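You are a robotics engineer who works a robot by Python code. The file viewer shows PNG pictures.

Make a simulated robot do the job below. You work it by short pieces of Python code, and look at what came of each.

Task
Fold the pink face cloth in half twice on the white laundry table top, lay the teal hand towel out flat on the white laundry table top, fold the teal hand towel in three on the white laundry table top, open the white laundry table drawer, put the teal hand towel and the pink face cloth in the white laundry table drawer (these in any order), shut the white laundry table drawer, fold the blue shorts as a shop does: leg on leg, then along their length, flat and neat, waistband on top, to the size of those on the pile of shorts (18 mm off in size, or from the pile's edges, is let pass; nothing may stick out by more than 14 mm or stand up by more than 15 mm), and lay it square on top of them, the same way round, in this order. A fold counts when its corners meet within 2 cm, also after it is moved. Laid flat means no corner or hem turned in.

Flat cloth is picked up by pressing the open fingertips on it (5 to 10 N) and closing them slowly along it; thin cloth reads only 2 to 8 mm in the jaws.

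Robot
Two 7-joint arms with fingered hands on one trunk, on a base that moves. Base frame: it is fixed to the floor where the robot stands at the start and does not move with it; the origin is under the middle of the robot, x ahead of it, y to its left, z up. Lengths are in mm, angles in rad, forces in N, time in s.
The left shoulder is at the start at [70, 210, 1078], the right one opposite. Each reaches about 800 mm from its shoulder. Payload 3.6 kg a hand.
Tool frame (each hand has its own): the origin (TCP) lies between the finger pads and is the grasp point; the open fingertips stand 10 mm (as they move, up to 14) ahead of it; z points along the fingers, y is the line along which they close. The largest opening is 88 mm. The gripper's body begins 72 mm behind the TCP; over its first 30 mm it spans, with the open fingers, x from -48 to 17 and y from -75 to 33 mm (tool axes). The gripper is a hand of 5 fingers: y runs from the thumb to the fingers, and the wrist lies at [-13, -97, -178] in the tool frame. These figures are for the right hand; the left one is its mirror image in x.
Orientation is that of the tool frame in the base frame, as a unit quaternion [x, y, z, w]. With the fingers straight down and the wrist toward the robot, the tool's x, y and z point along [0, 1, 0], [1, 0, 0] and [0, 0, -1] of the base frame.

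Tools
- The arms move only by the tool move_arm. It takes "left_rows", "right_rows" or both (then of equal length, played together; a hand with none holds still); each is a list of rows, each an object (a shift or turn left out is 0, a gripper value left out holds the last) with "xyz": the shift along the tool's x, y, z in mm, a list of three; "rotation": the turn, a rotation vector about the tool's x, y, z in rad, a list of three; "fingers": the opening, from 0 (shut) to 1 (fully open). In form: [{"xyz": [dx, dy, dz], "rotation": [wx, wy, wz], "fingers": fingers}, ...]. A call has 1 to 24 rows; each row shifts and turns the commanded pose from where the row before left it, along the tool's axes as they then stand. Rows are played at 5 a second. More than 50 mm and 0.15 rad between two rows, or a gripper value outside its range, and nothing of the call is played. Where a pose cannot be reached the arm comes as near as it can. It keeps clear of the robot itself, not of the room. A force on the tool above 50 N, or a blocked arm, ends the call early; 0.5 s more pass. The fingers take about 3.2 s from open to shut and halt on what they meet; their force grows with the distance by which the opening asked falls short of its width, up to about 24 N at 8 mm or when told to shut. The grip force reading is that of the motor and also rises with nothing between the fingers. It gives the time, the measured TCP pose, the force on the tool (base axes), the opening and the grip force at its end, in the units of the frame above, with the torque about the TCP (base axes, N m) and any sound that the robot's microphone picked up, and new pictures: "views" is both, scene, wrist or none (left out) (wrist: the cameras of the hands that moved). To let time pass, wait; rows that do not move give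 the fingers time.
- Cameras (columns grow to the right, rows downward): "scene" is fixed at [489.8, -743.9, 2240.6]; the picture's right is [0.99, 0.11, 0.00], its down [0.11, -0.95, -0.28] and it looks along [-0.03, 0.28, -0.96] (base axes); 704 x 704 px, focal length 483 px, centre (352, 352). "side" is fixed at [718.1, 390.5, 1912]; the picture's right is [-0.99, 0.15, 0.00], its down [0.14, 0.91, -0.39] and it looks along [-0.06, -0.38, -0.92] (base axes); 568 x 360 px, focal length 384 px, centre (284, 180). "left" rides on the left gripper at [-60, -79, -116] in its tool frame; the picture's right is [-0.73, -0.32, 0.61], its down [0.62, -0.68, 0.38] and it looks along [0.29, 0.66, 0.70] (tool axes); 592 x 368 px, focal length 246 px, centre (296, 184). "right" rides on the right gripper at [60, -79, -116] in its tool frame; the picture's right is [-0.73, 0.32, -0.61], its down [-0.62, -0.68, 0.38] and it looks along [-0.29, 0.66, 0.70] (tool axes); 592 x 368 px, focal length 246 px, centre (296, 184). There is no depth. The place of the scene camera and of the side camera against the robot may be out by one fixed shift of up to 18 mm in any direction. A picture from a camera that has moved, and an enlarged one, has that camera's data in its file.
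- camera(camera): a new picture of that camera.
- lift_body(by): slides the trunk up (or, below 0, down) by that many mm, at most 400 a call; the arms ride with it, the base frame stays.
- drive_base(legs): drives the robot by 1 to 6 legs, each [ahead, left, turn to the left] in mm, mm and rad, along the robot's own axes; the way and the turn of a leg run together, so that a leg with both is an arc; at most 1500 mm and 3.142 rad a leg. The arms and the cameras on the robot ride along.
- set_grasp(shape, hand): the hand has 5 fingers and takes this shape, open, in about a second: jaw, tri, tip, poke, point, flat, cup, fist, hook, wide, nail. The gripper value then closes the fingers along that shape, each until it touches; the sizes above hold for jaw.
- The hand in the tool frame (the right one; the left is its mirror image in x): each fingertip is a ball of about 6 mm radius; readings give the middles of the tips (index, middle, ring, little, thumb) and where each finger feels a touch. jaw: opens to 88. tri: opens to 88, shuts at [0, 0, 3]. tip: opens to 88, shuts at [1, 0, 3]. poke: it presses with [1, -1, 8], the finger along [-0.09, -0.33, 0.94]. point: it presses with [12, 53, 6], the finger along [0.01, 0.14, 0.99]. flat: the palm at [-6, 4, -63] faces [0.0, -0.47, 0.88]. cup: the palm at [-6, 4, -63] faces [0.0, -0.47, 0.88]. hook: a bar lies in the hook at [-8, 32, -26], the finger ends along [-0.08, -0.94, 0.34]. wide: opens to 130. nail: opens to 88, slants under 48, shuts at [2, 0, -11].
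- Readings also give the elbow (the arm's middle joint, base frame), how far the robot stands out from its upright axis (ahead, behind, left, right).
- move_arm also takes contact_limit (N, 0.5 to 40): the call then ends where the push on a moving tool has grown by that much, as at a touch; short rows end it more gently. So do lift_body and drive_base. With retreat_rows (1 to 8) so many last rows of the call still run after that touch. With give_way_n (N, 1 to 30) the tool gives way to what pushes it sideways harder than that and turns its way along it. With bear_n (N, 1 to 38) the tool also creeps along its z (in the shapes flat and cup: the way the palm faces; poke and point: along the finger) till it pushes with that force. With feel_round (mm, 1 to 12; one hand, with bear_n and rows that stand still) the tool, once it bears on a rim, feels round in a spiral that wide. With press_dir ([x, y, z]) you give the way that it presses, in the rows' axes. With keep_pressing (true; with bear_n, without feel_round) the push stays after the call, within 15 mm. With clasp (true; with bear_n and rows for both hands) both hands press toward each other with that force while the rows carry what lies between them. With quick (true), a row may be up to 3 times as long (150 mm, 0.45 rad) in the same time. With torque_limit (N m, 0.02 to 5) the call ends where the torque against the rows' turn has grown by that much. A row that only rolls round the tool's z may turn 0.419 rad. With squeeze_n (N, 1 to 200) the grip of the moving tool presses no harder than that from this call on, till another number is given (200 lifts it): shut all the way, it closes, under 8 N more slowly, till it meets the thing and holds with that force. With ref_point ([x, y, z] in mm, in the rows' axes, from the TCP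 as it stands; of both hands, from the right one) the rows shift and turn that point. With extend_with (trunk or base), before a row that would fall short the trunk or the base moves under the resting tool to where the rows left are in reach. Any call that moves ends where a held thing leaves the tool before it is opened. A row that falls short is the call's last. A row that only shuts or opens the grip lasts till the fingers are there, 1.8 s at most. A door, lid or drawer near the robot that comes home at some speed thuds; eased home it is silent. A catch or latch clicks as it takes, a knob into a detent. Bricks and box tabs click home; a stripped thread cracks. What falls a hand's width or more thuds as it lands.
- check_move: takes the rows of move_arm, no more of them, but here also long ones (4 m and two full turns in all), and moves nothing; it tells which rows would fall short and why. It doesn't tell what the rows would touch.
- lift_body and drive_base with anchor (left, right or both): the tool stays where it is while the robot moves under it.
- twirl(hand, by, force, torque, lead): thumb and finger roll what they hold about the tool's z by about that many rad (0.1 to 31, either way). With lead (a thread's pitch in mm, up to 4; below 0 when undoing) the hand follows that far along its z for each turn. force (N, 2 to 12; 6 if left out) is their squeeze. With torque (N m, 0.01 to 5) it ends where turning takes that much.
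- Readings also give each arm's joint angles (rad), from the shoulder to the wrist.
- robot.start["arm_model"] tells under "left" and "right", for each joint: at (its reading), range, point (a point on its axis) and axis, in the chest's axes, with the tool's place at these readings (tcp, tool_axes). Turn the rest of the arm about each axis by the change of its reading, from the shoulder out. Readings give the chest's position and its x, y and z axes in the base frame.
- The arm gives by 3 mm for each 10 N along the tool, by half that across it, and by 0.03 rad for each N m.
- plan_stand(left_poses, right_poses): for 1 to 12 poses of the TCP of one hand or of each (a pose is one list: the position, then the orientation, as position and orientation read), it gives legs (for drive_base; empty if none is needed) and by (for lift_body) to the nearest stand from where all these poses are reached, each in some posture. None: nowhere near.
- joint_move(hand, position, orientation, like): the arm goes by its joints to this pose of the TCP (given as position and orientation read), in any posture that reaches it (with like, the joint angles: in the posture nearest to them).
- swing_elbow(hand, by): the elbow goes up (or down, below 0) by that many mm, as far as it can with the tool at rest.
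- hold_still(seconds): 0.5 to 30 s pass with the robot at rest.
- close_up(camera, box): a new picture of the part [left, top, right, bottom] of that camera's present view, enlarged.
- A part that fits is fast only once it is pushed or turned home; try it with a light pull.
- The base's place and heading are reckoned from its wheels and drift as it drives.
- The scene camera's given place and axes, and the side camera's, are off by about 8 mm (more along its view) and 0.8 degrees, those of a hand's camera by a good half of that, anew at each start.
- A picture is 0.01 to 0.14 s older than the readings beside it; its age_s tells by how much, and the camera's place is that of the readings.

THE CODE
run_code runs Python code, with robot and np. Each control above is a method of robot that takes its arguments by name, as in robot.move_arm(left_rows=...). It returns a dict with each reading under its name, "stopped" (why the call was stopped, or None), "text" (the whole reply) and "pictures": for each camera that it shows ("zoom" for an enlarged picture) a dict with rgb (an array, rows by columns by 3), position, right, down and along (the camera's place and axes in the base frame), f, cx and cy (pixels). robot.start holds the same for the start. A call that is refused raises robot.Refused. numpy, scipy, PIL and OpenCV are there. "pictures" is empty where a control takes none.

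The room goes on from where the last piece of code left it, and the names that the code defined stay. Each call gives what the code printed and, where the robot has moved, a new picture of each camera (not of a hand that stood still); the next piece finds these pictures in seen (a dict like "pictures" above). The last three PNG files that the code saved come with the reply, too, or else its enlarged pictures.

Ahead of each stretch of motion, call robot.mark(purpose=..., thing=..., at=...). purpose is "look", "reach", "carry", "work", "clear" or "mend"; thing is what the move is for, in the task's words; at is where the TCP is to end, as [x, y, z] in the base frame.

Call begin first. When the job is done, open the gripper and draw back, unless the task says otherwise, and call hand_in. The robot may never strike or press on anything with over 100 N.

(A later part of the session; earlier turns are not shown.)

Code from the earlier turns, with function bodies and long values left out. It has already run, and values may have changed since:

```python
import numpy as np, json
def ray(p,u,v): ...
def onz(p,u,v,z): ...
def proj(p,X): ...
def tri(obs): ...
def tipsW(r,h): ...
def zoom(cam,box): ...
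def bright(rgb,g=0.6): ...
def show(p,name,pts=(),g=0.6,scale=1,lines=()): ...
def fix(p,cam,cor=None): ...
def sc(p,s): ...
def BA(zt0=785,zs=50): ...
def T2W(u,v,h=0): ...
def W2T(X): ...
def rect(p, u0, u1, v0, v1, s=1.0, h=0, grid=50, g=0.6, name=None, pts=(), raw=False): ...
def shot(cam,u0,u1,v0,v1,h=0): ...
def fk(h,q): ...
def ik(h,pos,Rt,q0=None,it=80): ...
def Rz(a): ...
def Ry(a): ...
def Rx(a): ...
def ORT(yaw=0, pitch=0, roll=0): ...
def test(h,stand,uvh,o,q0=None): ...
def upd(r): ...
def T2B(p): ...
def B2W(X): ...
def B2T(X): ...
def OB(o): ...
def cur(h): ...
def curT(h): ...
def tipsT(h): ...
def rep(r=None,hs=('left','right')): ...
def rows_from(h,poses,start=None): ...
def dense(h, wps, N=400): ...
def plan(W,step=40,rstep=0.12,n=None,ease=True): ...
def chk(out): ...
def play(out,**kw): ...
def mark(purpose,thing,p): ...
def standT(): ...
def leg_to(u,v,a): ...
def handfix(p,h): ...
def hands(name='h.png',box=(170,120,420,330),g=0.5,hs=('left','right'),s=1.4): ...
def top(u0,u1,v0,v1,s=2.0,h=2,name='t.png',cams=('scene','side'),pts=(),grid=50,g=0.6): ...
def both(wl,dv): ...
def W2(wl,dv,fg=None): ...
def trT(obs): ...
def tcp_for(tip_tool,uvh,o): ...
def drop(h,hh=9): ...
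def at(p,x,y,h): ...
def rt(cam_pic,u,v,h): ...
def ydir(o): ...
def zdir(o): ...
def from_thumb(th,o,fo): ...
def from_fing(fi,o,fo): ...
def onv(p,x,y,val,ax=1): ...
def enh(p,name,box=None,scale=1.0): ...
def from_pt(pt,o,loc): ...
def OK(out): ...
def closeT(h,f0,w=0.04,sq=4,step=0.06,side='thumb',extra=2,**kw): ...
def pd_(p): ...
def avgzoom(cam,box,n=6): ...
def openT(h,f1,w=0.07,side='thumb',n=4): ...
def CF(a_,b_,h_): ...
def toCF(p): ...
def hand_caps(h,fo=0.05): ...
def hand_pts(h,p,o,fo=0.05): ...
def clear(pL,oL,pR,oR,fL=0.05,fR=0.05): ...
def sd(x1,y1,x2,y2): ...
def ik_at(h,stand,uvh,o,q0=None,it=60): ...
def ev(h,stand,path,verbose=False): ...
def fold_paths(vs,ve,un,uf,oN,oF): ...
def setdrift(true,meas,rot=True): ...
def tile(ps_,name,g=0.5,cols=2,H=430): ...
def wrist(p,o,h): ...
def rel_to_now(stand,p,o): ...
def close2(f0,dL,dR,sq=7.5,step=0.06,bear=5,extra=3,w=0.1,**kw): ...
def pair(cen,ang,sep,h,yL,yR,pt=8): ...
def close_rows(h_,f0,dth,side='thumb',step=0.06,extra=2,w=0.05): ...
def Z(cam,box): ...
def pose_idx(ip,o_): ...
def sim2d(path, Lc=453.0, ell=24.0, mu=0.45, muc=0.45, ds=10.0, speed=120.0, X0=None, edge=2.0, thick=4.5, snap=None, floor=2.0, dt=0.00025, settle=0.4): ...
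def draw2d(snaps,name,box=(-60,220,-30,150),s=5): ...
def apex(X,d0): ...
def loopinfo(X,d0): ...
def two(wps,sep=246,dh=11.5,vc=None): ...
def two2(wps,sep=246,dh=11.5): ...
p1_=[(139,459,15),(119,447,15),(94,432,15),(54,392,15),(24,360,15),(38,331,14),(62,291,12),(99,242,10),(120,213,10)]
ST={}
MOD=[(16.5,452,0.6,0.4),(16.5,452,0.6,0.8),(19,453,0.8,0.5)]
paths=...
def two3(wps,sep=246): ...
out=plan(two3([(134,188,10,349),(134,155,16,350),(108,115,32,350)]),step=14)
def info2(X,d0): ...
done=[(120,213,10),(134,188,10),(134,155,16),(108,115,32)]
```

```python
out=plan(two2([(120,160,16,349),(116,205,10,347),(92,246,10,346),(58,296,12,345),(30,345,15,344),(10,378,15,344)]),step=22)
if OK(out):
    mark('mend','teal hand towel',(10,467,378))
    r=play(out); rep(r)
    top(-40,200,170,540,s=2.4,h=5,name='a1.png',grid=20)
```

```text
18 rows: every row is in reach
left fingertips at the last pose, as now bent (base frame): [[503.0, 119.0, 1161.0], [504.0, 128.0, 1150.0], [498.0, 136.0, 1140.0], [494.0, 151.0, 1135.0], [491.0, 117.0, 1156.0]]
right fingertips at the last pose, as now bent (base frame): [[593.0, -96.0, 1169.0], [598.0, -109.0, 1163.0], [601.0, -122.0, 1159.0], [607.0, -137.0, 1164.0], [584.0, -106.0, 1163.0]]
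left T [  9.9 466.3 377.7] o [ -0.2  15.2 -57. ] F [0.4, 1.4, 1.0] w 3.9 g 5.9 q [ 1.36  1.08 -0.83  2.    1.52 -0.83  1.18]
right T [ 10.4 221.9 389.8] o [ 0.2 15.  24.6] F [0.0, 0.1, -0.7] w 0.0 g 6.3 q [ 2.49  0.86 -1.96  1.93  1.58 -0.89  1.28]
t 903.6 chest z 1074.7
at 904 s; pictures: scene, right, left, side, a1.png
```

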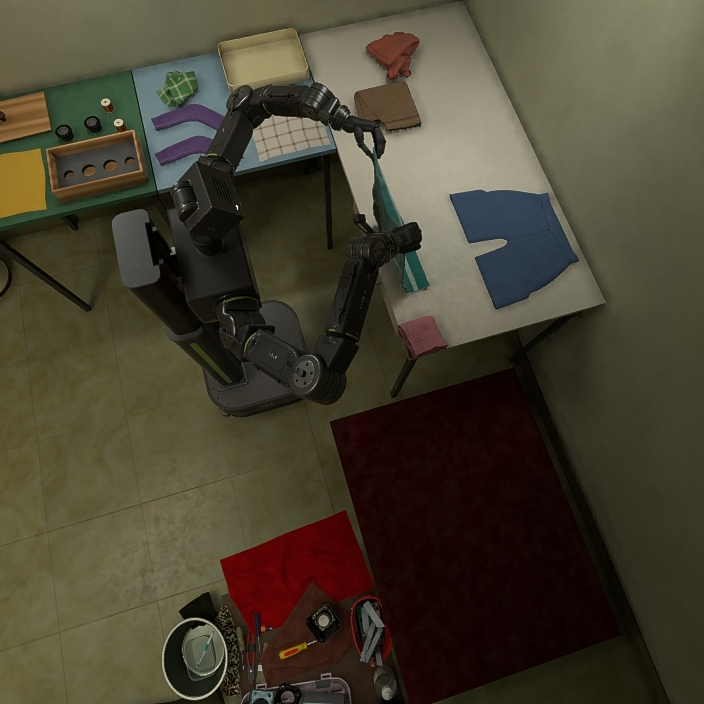

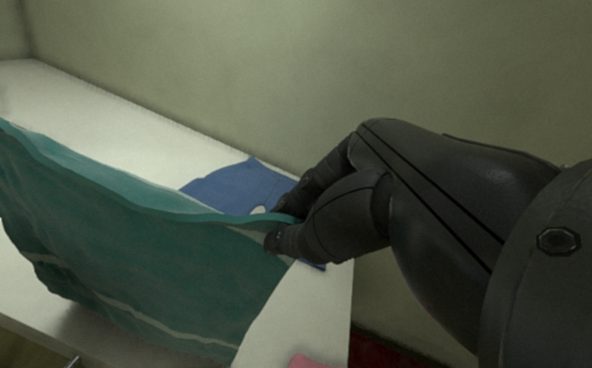

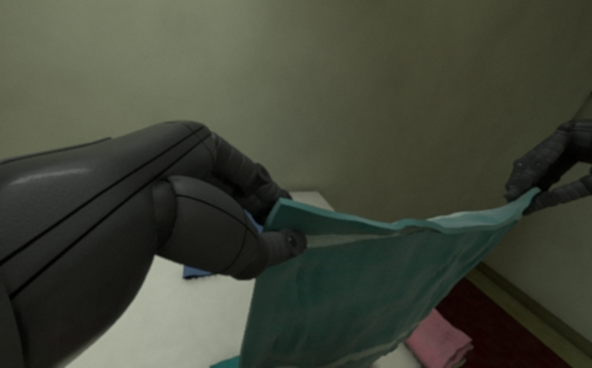

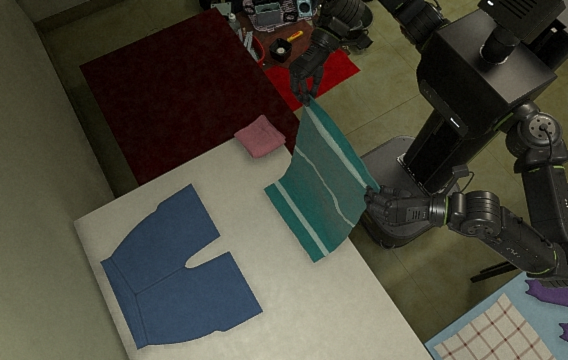

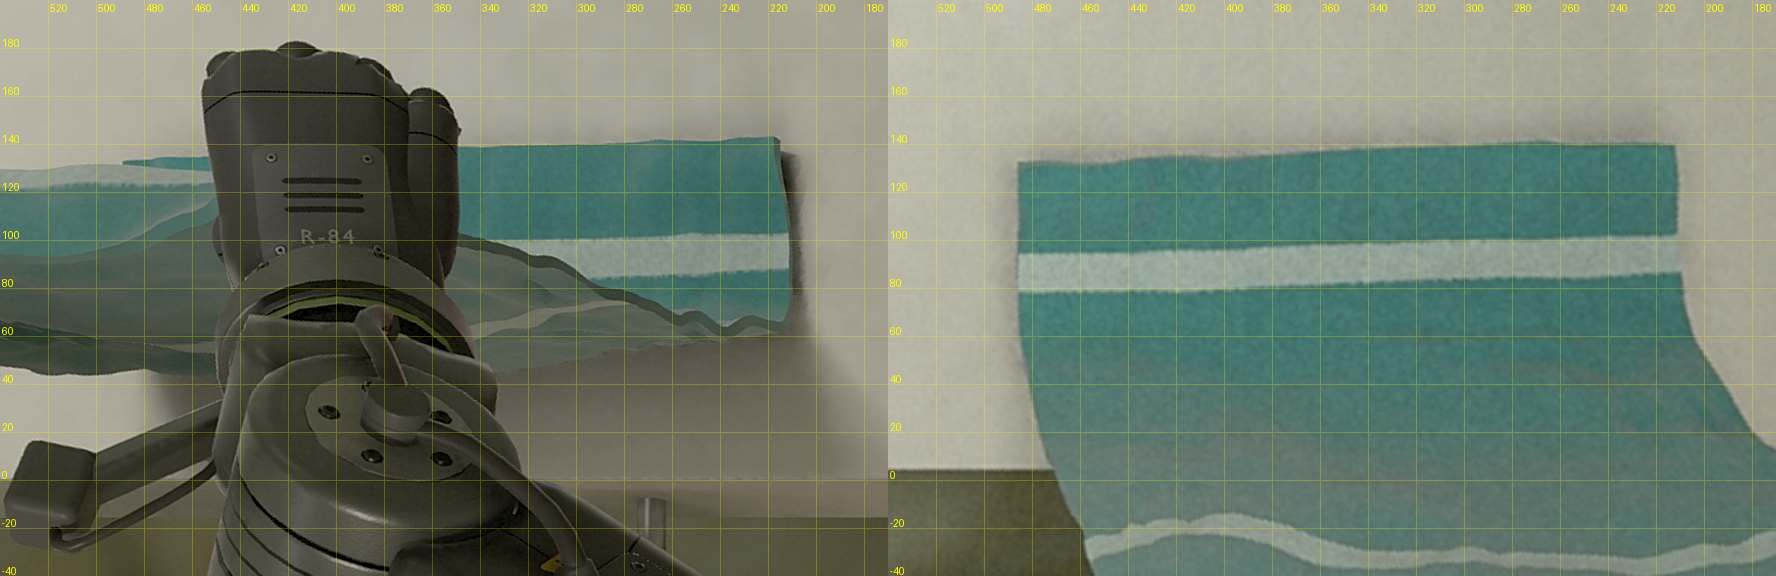

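```python
out=plan(two2([(13,379,15,350)]),step=5,ease=False)
if OK(out):
    r=play(out); rep(r)
    top(-40,200,170,540,s=2.4,h=5,name='a1.png',grid=20)
```

```text
2 rows: every row is in reach
left fingertips at the last pose, as now bent (base frame): [[503.0, 127.0, 1163.0], [504.0, 135.0, 1152.0], [498.0, 143.0, 1141.0], [494.0, 158.0, 1136.0], [491.0, 125.0, 1157.0]]
right fingertips at the last pose, as now bent (base frame): [[594.0, -91.0, 1170.0], [599.0, -103.0, 1163.0], [602.0, -116.0, 1160.0], [608.0, -131.0, 1164.0], [584.0, -101.0, 1164.0]]
left T [ 12.5 473.  379.6] o [  0.4  15.  -57. ] F [0.9, 1.0, 0.4] w 3.6 g 5.8 q [ 1.36  1.09 -0.82  1.99  1.53 -0.83  1.16]
right T [ 13.2 226.6 390.3] o [ 0.1 15.  25.1] F [0.0, 0.1, -0.7] w 0.0 g 5.9 q [ 2.48  0.84 -1.95  1.92  1.58 -0.89  1.3 ]
t 905.1 chest z 1074.7
at 905 s; pictures: scene, right, left, side, a1.png
```

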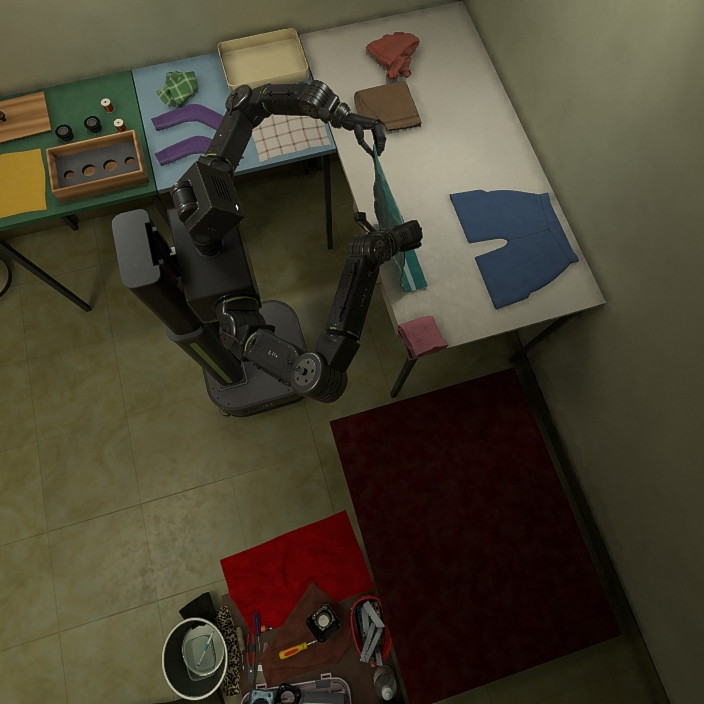

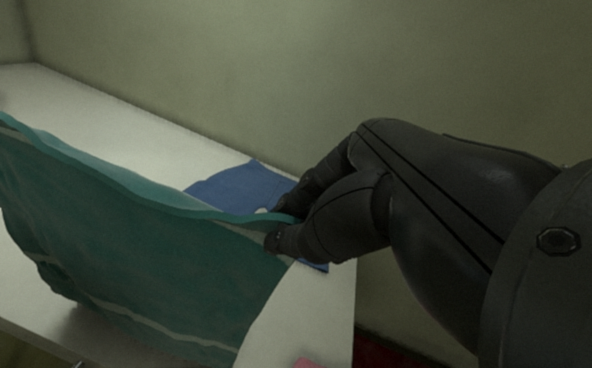

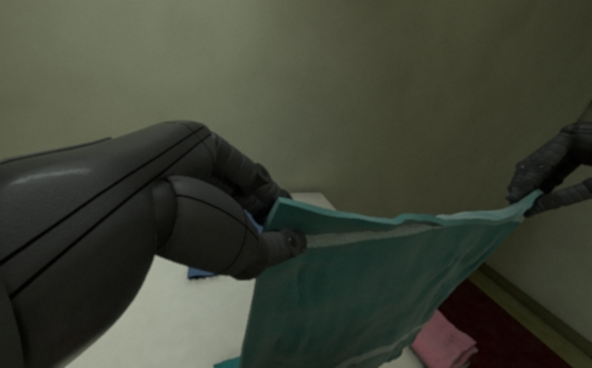

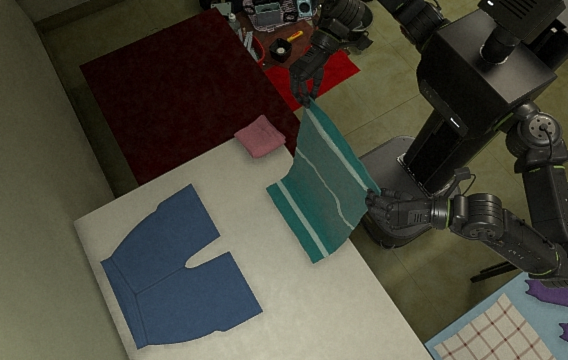

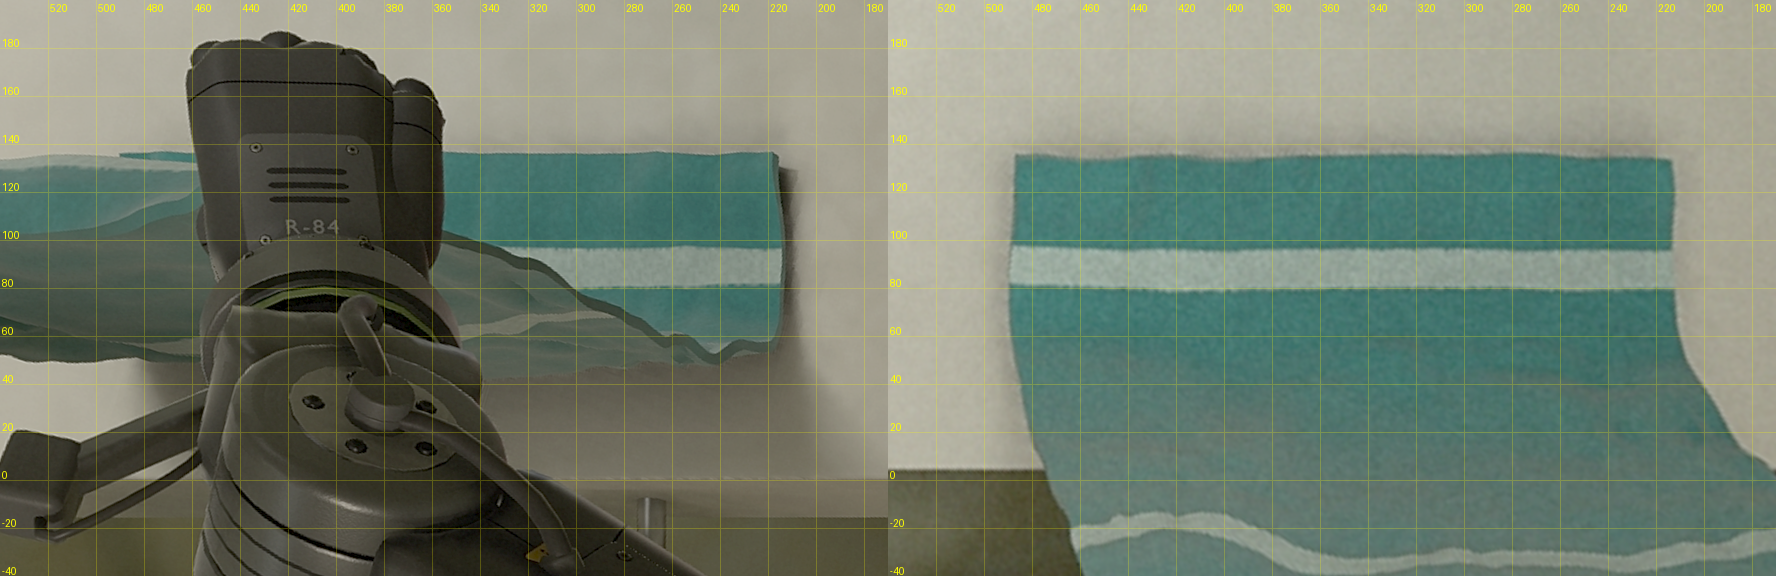

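```python
out=plan(two2([(16,349,15,348),(30,324.5,14,348),(53.5,284.5,12,349),(90.5,235.5,10,350),(111.5,206.5,10,350)]),step=14)
if OK(out):
    mark('work','teal hand towel',(111,473,206))
    r=play(out); rep(r)
    top(-60,180,170,540,s=2.4,h=10,name='a1.png',grid=20)
```

```text
19 rows: every row is in reach
left fingertips at the last pose, as now bent (base frame): [[595.0, 165.0, 989.0], [594.0, 174.0, 978.0], [588.0, 181.0, 968.0], [583.0, 196.0, 962.0], [582.0, 163.0, 984.0]]
right fingertips at the last pose, as now bent (base frame): [[684.0, -52.0, 997.0], [689.0, -65.0, 991.0], [691.0, -78.0, 988.0], [698.0, -93.0, 992.0], [674.0, -62.0, 992.0]]
left T [111.6 473.4 206. ] o [ -0.2  10.  -56.7] F [1.0, 0.9, 0.7] w 3.6 g 5.7 q [ 1.08  0.9  -0.94  1.64  1.58 -0.61  0.75]
right T [111.3 227.6 218.1] o [-0.2 10.  25.3] F [-0.3, -0.5, 0.0] w 0.0 g 6.4 q [ 2.09  0.71 -2.09  1.72  1.29 -0.58  1.38]
t 910.0 chest z 1075.6
at 910 s; pictures: scene, right, left, side, a1.png
```

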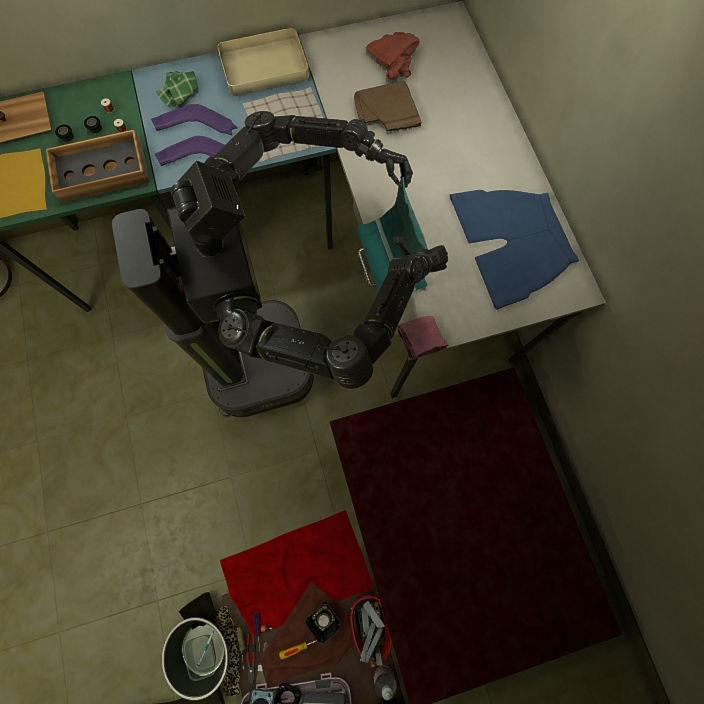

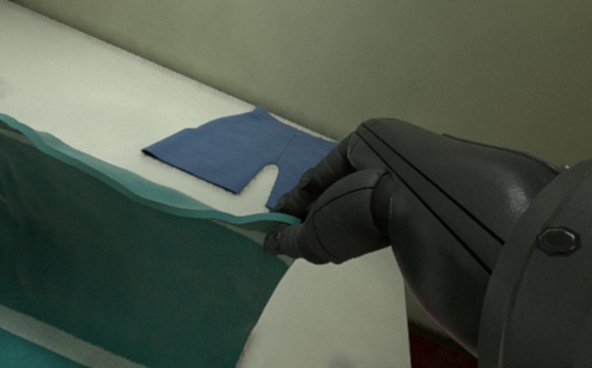

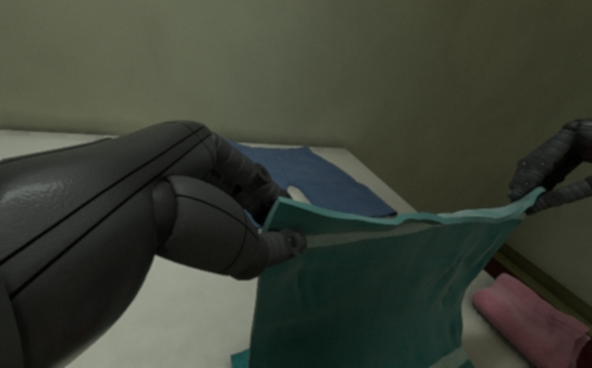

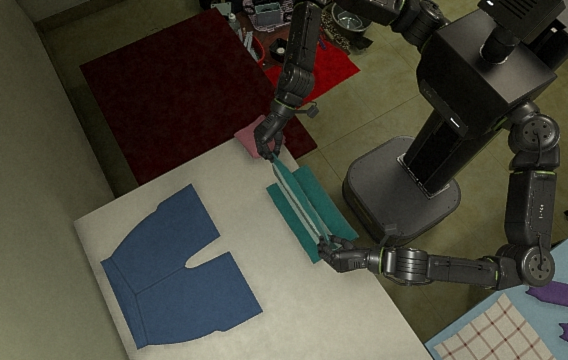

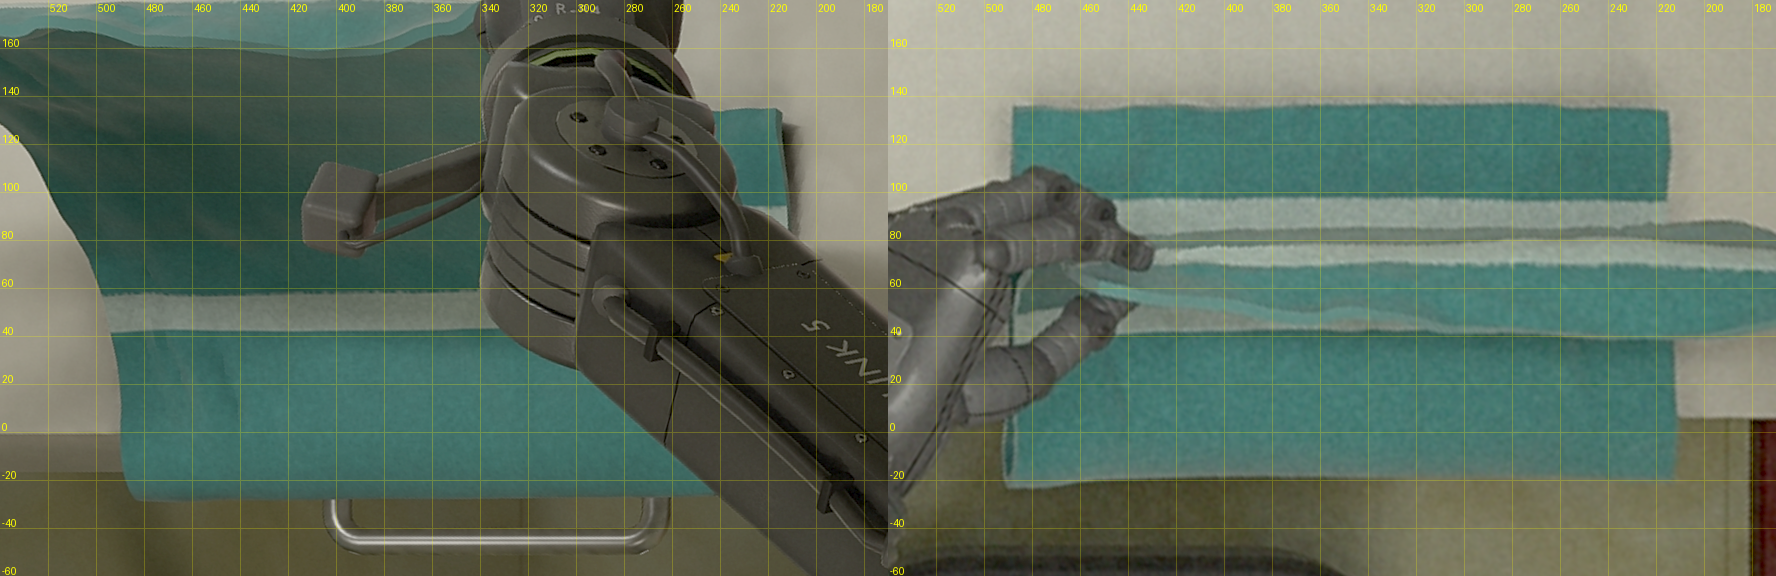

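```python
red=[(137,455,15),(119,443,15),(94,432,15),(54,392,15),(13,379,15),(16,349,15),(30,324.5,14),(53.5,284.5,12),(90.5,235.5,10),(111.5,206.5,10)]
for m_ in [(16,449,0.7,0.9),(17,448,0.9,0.9),(15.5,450,0.9,0.9)]:
    kw=dict(Lc=m_[1],ell=m_[0],mu=m_[2],muc=m_[3],speed=70,settle=0.6)
    sn,d0=sim2d(red,**kw); Xs=sn[-1]; print(m_,info2(Xs,d0))
    for j,pk in enumerate(([(111.5,206.5,10),(128,195,10)],[(111.5,206.5,10),(140,185,10)],[(111.5,206.5,10),(140,185,10),(140,160,10)],[(111.5,206.5,10),(150,178,10),(145,155,10)])):
        sn,d0=sim2d(pk,X0=Xs,**kw); print('  ',j,info2(sn[-1],d0))
```

```text
(16, 449, 0.7, 0.9) hem 135 | apex1 u -19 s 169 h -11 | apex2 u 102 s 389 h 147 | s160 [-14. -18.] s320 [85. 80.] stripe [48.0, 18.0]
   0 hem 135 | apex1 u -19 s 169 h -11 | apex2 u 116 s 389 h 136 | s160 [-14. -18.] s320 [94. 70.] stripe [49.0, 14.0]
   1 hem 135 | apex1 u -19 s 169 h -10 | apex2 u 126 s 389 h 126 | s160 [-14. -17.] s320 [101.  62.] stripe [50.0, 12.0]
   2 hem 135 | apex1 u -20 s 170 h -12 | apex2 u 132 s 389 h 100 | s160 [-13. -19.] s320 [111.  35.] stripe [48.0, 9.0]
   3 hem 135 | apex1 u -19 s 170 h -11 | apex2 u 136 s 389 h 96 | s160 [-13. -18.] s320 [115.  30.] stripe [49.0, 9.0]
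(17, 448, 0.9, 0.9) hem 135 | apex1 u -20 s 171 h -11 | apex2 u 102 s 389 h 148 | s160 [-13. -18.] s320 [83. 82.] stripe [44.0, 20.0]
   0 hem 135 | apex1 u -20 s 171 h -11 | apex2 u 115 s 389 h 137 | s160 [-13. -18.] s320 [92. 72.] stripe [45.0, 16.0]
   1 hem 135 | apex1 u -20 s 170 h -9 | apex2 u 126 s 389 h 128 | s160 [-14. -17.] s320 [99. 64.] stripe [48.0, 13.0]
   2 hem 135 | apex1 u -21 s 172 h -11 | apex2 u 131 s 389 h 102 | s160 [-13. -19.] s320 [108.  37.] stripe [45.0, 9.0]
   3 hem 135 | apex1 u -21 s 171 h -10 | apex2 u 136 s 389 h 97 | s160 [-13. -18.] s320 [112.  32.] stripe [46.0, 9.0]
(15.5, 450, 0.9, 0.9) hem 138 | apex1 u -18 s 171 h -11 | apex2 u 102 s 389 h 146 | s160 [-10. -17.] s320 [85. 79.] stripe [46.0, 17.0]
   0 hem 138 | apex1 u -18 s 171 h -11 | apex2 u 116 s 389 h 135 | s160 [-11. -17.] s320 [94. 70.] stripe [47.0, 14.0]
   1 hem 138 | apex1 u -18 s 171 h -9 | apex2 u 126 s 389 h 125 | s160 [-11. -17.] s320 [101.  61.] stripe [49.0, 11.0]
   2 hem 138 | apex1 u -18 s 173 h -11 | apex2 u 131 s 389 h 100 | s160 [ -9. -18.] s320 [110.  34.] stripe [46.0, 9.0]
   3 hem 138 | apex1 u -18 s 172 h -10 | apex2 u 136 s 389 h 95 | s160 [-10. -17.] s320 [114.  29.] stripe [47.0, 9.0]
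at 910 s; pictures: none, as the robot has not moved
```

```python
for m_ in [(16,449,0.7,0.9),(17,448,0.9,0.6)]:
    kw=dict(Lc=m_[1],ell=m_[0],mu=m_[2],muc=m_[3],speed=70,settle=0.6)
    sn,d0=sim2d(red,**kw); Xs=sn[-1]; print(m_,info2(Xs,d0))
    for j,pk in enumerate(([(111.5,206.5,10),(130,206,10)],[(111.5,206.5,10),(140,200,10)],[(111.5,206.5,10),(160,180,10)],[(111.5,206.5,10),(170,170,10)],[(111.5,206.5,10),(185,150,10)],[(111.5,206.5,10),(200,135,10)])):
        sn,d0=sim2d(pk,X0=Xs,**kw); print('  ',pk[-1],info2(sn[-1],d0))
        sn,d0=sim2d([pk[-1],(140,155,12),(100,115,32)],X0=sn[-1],**kw); print('      then',info2(sn[-1],d0))
```

```text
(16, 449, 0.7, 0.9) hem 135 | apex1 u -19 s 169 h -11 | apex2 u 102 s 389 h 147 | s160 [-14. -18.] s320 [85. 80.] stripe [48.0, 18.0]
   (130, 206, 10) hem 135 | apex1 u -19 s 167 h -9 | apex2 u 116 s 389 h 147 | s160 [-15. -15.] s320 [93. 82.] stripe [50.0, 23.0]
      then hem 135 | apex1 u -20 s 170 h -12 | apex2 u 140 s 345 h 20 | s160 [-13. -19.] s320 [122.   9.] stripe [48.0, 9.0]
   (140, 200, 10) hem 135 | apex1 u -19 s 164 h -8 | apex2 u 125 s 389 h 142 | s160 [-17. -11.] s320 [101.  77.] stripe [55.0, 20.0]
      then hem 135 | apex1 u -19 s 168 h -9 | apex2 u 143 s 343 h 20 | s160 [-15. -15.] s320 [126.   9.] stripe [52.0, 9.0]
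   (160, 180, 10) hem 135 | apex1 u -19 s 163 h -6 | apex2 u 143 s 389 h 122 | s160 [-18.  -9.] s320 [113.  60.] stripe [58.0, 12.0]
      then hem 135 | apex1 u -19 s 165 h -7 | apex2 u 145 s 342 h 20 | s160 [-17. -12.] s320 [130.   8.] stripe [56.0, 9.0]
   (170, 170, 10) hem 135 | apex1 u -19 s 163 h -5 | apex2 u 151 s 389 h 113 | s160 [-18.  -8.] s320 [118.  52.] stripe [59.0, 10.0]
      then hem 135 | apex1 u -19 s 164 h -7 | apex2 u 146 s 341 h 19 | s160 [-17. -11.] s320 [131.   8.] stripe [57.0, 9.0]
   (185, 150, 10) hem 135 | apex1 u -19 s 164 h -7 | apex2 u 162 s 389 h 94 | s160 [-17. -11.] s320 [123.  38.] stripe [57.0, 9.0]
      then hem 135 | apex1 u -19 s 166 h -8 | apex2 u 144 s 342 h 20 | s160 [-16. -14.] s320 [128.   8.] stripe [54.0, 9.0]
   (200, 135, 10) hem 135 | apex1 u -19 s 163 h -5 | apex2 u 174 s 389 h 81 | s160 [-18.  -8.] s320 [128.  29.] stripe [59.0, 9.0]
      then hem 135 | apex1 u -19 s 165 h -6 | apex2 u 146 s 341 h 19 | s160 [-17. -11.] s320 [130.   8.] stripe [56.0, 9.0]
(17, 448, 0.9, 0.6) hem 135 | apex1 u -20 s 172 h -11 | apex2 u 101 s 389 h 148 | s160 [-12. -19.] s320 [83. 82.] stripe [43.0, 20.0]
   (130, 206, 10) hem 135 | apex1 u -19 s 166 h -7 | apex2 u 117 s 389 h 148 | s160 [-17. -12.] s320 [94. 83.] stripe [52.0, 23.0]
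      then hem 135 | apex1 u -21 s 172 h -11 | apex2 u 139 s 346 h 21 | s160 [-13. -18.] s320 [120.   9.] stripe [46.0, 9.0]
   (140, 200, 10) hem 135 | apex1 u -18 s 160 h 0 | apex2 u 128 s 389 h 142 | s160 [-18.   0.] s320 [106.  77.] stripe [63.0, 18.0]
      then hem 135 | apex1 u -19 s 164 h -4 | apex2 u 146 s 341 h 20 | s160 [-18.  -8.] s320 [131.   8.] stripe [57.0, 9.0]
   (160, 180, 10) hem 135 | apex1 u -18 s 159 h 1 | apex2 u 146 s 389 h 123 | s160 [-18.   2.] s320 [119.  59.] stripe [65.0, 11.0]
      then hem 135 | apex1 u -19 s 162 h -2 | apex2 u 148 s 340 h 20 | s160 [-19.  -4.] s320 [135.   8.] stripe [61.0, 9.0]
   (170, 170, 10) hem 135 | apex1 u -18 s 158 h 1 | apex2 u 154 s 389 h 113 | s160 [-17.   4.] s320 [125.  51.] stripe [66.0, 9.0]
      then hem 135 | apex1 u -19 s 161 h -0 | apex2 u 149 s 339 h 20 | s160 [-19.  -1.] s320 [137.   8.] stripe [63.0, 9.0]
   (185, 150, 10) hem 135 | apex1 u -19 s 162 h -2 | apex2 u 165 s 389 h 95 | s160 [-19.  -4.] s320 [127.  37.] stripe [61.0, 9.0]
      then hem 135 | apex1 u -20 s 165 h -5 | apex2 u 145 s 342 h 21 | s160 [-18.  -9.] s320 [130.   8.] stripe [56.0, 9.0]
   (200, 135, 10) hem 135 | apex1 u -18 s 159 h 0 | apex2 u 177 s 389 h 81 | s160 [-18.   1.] s320 [134.  27.] stripe [65.0, 9.0]
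      then hem 135 | apex1 u -19 s 162 h -2 | apex2 u 148 s 340 h 20 | s160 [-19.  -4.] s320 [134.   8.] stripe [60.0, 9.0]
at 910 s; pictures: none, as the robot has not moved
```

```python
out=plan(two2([(143,197,8,350)]),step=10)
if OK(out):
    r=play(out); rep(r)
    top(-60,180,170,540,s=2.4,h=10,name='a1.png',grid=20)
```

```text
5 rows: every row is in reach
left fingertips at the last pose, as now bent (base frame): [[624.0, 177.0, 980.0], [623.0, 185.0, 968.0], [616.0, 193.0, 958.0], [612.0, 207.0, 953.0], [611.0, 175.0, 975.0]]
right fingertips at the last pose, as now bent (base frame): [[714.0, -40.0, 988.0], [718.0, -53.0, 981.0], [721.0, -66.0, 978.0], [727.0, -81.0, 983.0], [703.0, -50.0, 983.0]]
left T [142.9 472.9 196.9] o [  0.2   8.2 -57. ] F [1.7, 0.8, 0.1] w 3.6 g 6.3 q [ 1.11  0.8  -0.93  1.47  1.64 -0.65  0.65]
right T [143.7 226.8 209. ] o [ 0.4  8.3 24.6] F [-0.3, 0.3, -0.3] w 0.0 g 6.0 q [ 2.04  0.63 -2.09  1.54  1.48 -0.55  1.18]
t 912.1 chest z 1075.5
at 912 s; pictures: scene, right, left, side, a1.png
```

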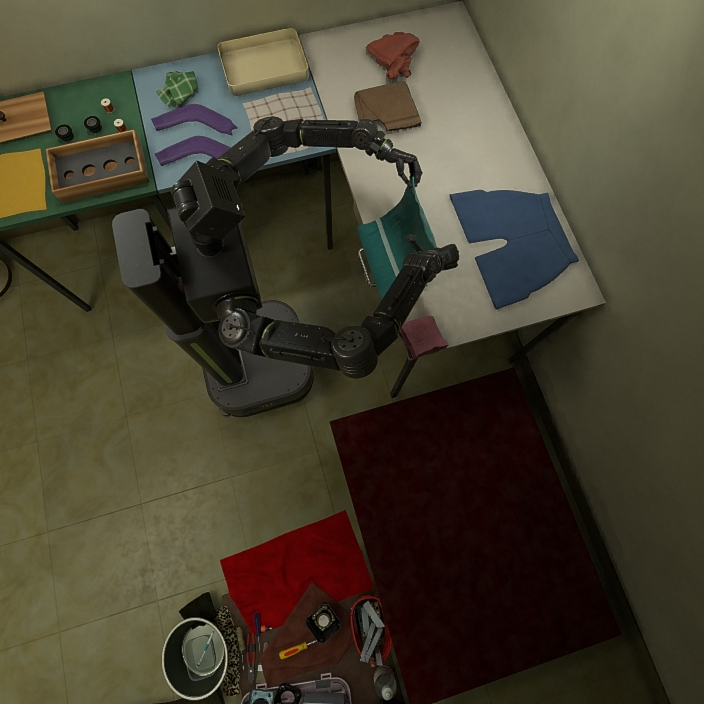

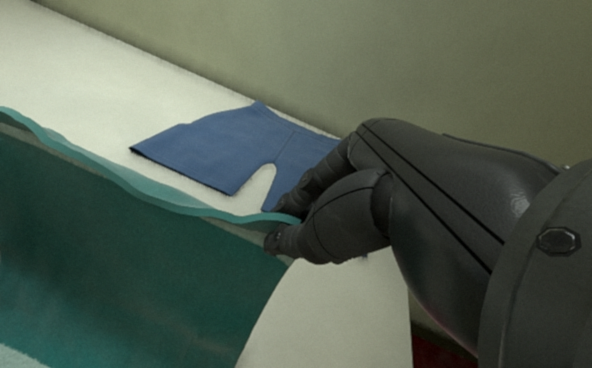

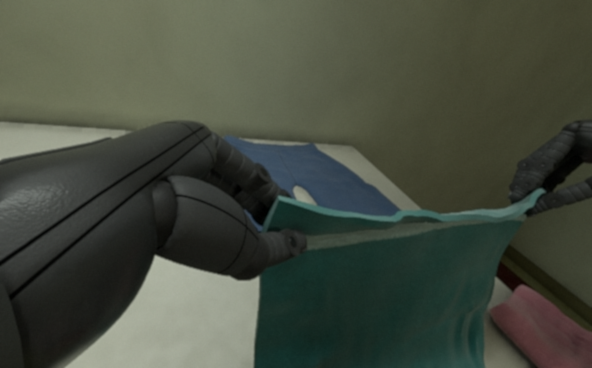

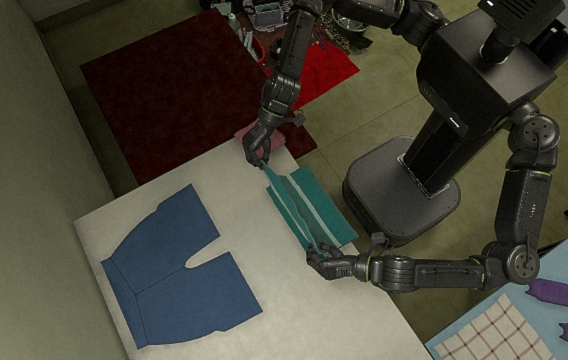

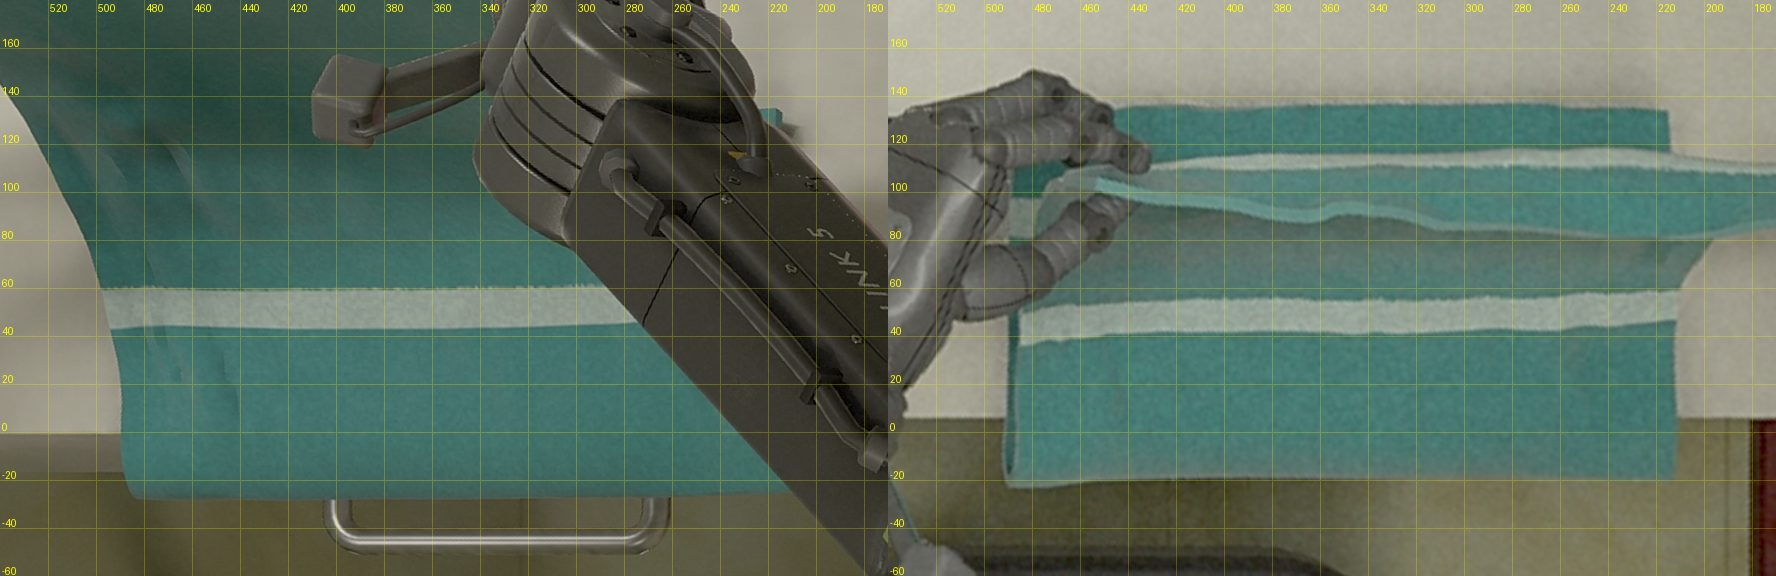

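```python
out=plan(two2([(159,193,6,350)]),step=6)
if OK(out):
    r=play(out); rep(r)
    top(-60,180,170,540,s=2.4,h=10,name='a1.png',grid=20)
```

```text
5 rows: every row is in reach
left fingertips at the last pose, as now bent (base frame): [[639.0, 184.0, 976.0], [638.0, 191.0, 964.0], [630.0, 199.0, 954.0], [626.0, 213.0, 949.0], [626.0, 181.0, 972.0]]
right fingertips at the last pose, as now bent (base frame): [[728.0, -34.0, 983.0], [732.0, -47.0, 977.0], [734.0, -60.0, 973.0], [741.0, -75.0, 978.0], [717.0, -44.0, 979.0]]
left T [159.3 472.7 193.5] o [ -0.3   5.9 -57. ] F [1.1, 0.6, 1.2] w 3.6 g 5.6 q [ 1.14  0.74 -0.92  1.35  1.68 -0.72  0.59]
right T [159.1 226.6 204.4] o [-0.1  5.7 25.3] F [-0.8, 0.1, -0.5] w 0.0 g 6.3 q [ 1.98  0.6  -2.05  1.43  1.6  -0.58  1.05]
t 913.5 chest z 1075.5
at 914 s; pictures: scene, right, left, side, a1.png
```

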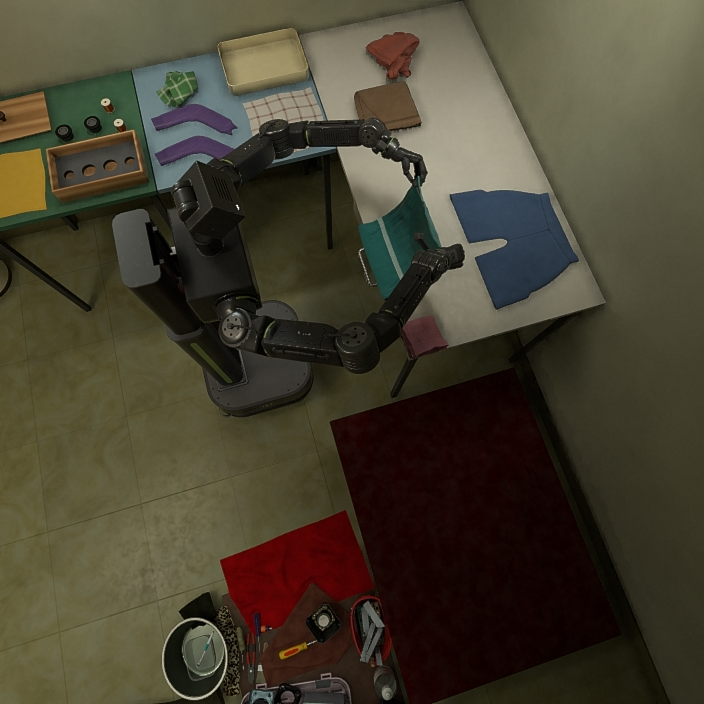

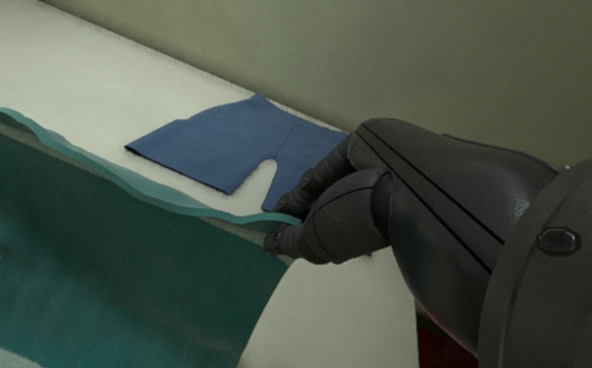

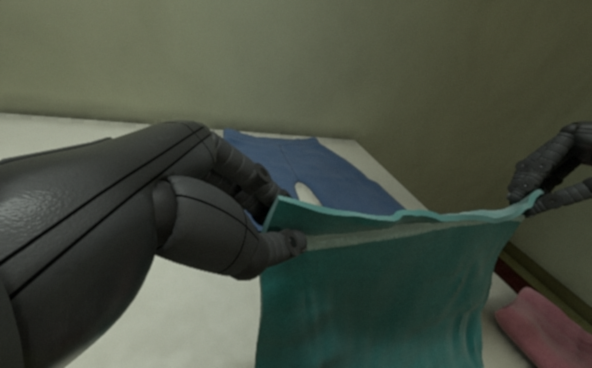

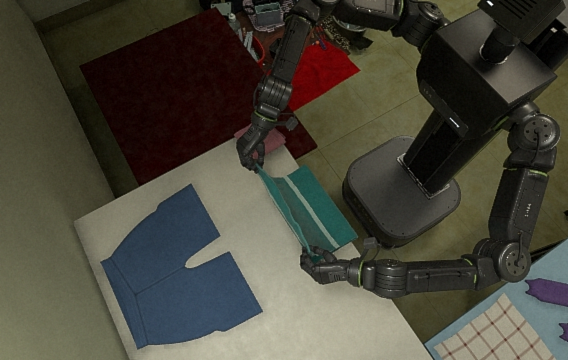

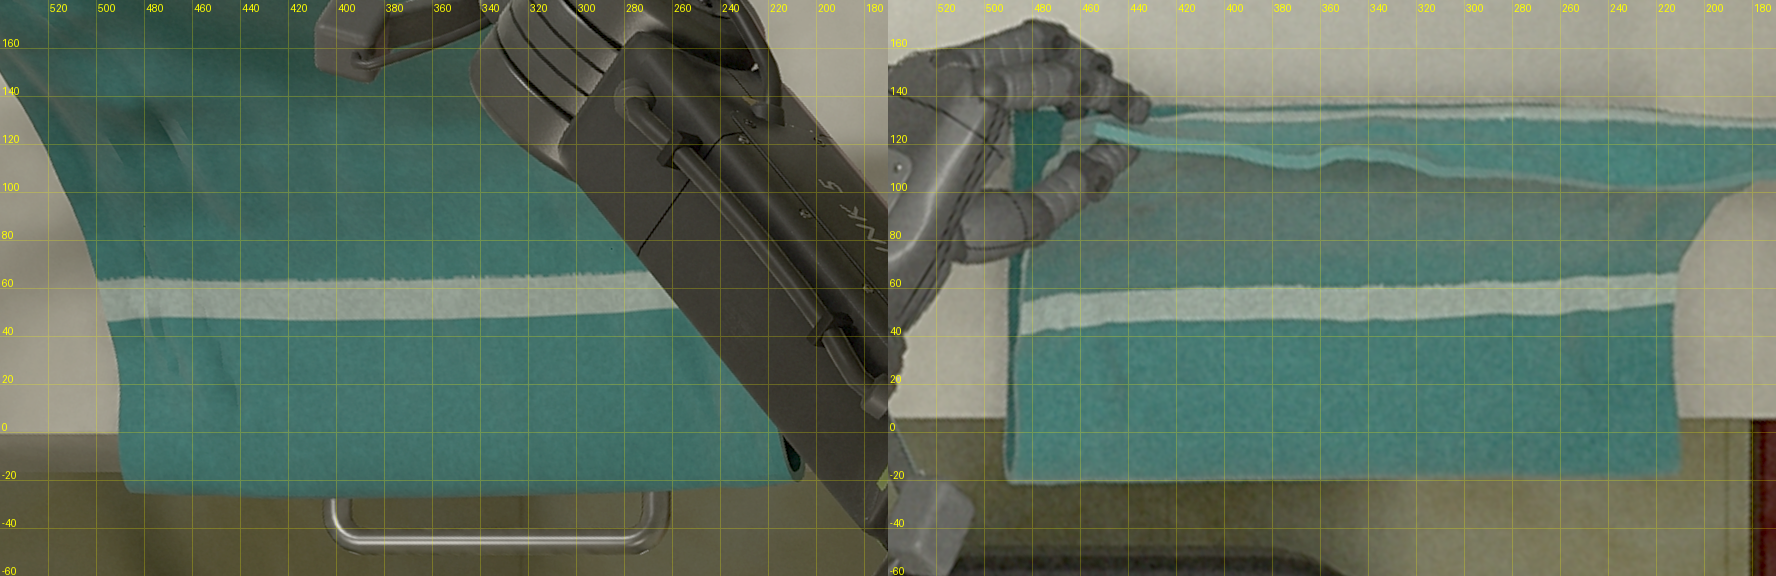

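```python
out=plan({'left':[((173,473,192),(0,5,-57),None)],'right':[((168,227,202),(0,5,25),None)]},step=6)
if OK(out):
    r=play(out); rep(r)
    top(-60,180,170,540,s=2.4,h=10,name='a1.png',grid=20)
```

```text
4 rows: every row is in reach
left fingertips at the last pose, as now bent (base frame): [[651.0, 189.0, 974.0], [650.0, 197.0, 962.0], [642.0, 204.0, 953.0], [638.0, 219.0, 947.0], [638.0, 187.0, 970.0]]
right fingertips at the last pose, as now bent (base frame): [[736.0, -30.0, 981.0], [740.0, -43.0, 974.0], [742.0, -57.0, 971.0], [749.0, -71.0, 976.0], [725.0, -41.0, 977.0]]
left T [172.8 473.1 191.6] o [  0.2   4.8 -57.2] F [0.7, 0.7, -0.1] w 3.6 g 6.0 q [ 1.16  0.7  -0.92  1.27  1.69 -0.74  0.56]
right T [168.  227.3 202.2] o [-0.1  5.1 24.9] F [-0.3, -0.2, 0.0] w 0.0 g 5.8 q [ 1.96  0.57 -2.03  1.36  1.64 -0.6   1.  ]
t 915.5 chest z 1075.5
at 916 s; pictures: scene, right, left, side, a1.png
```

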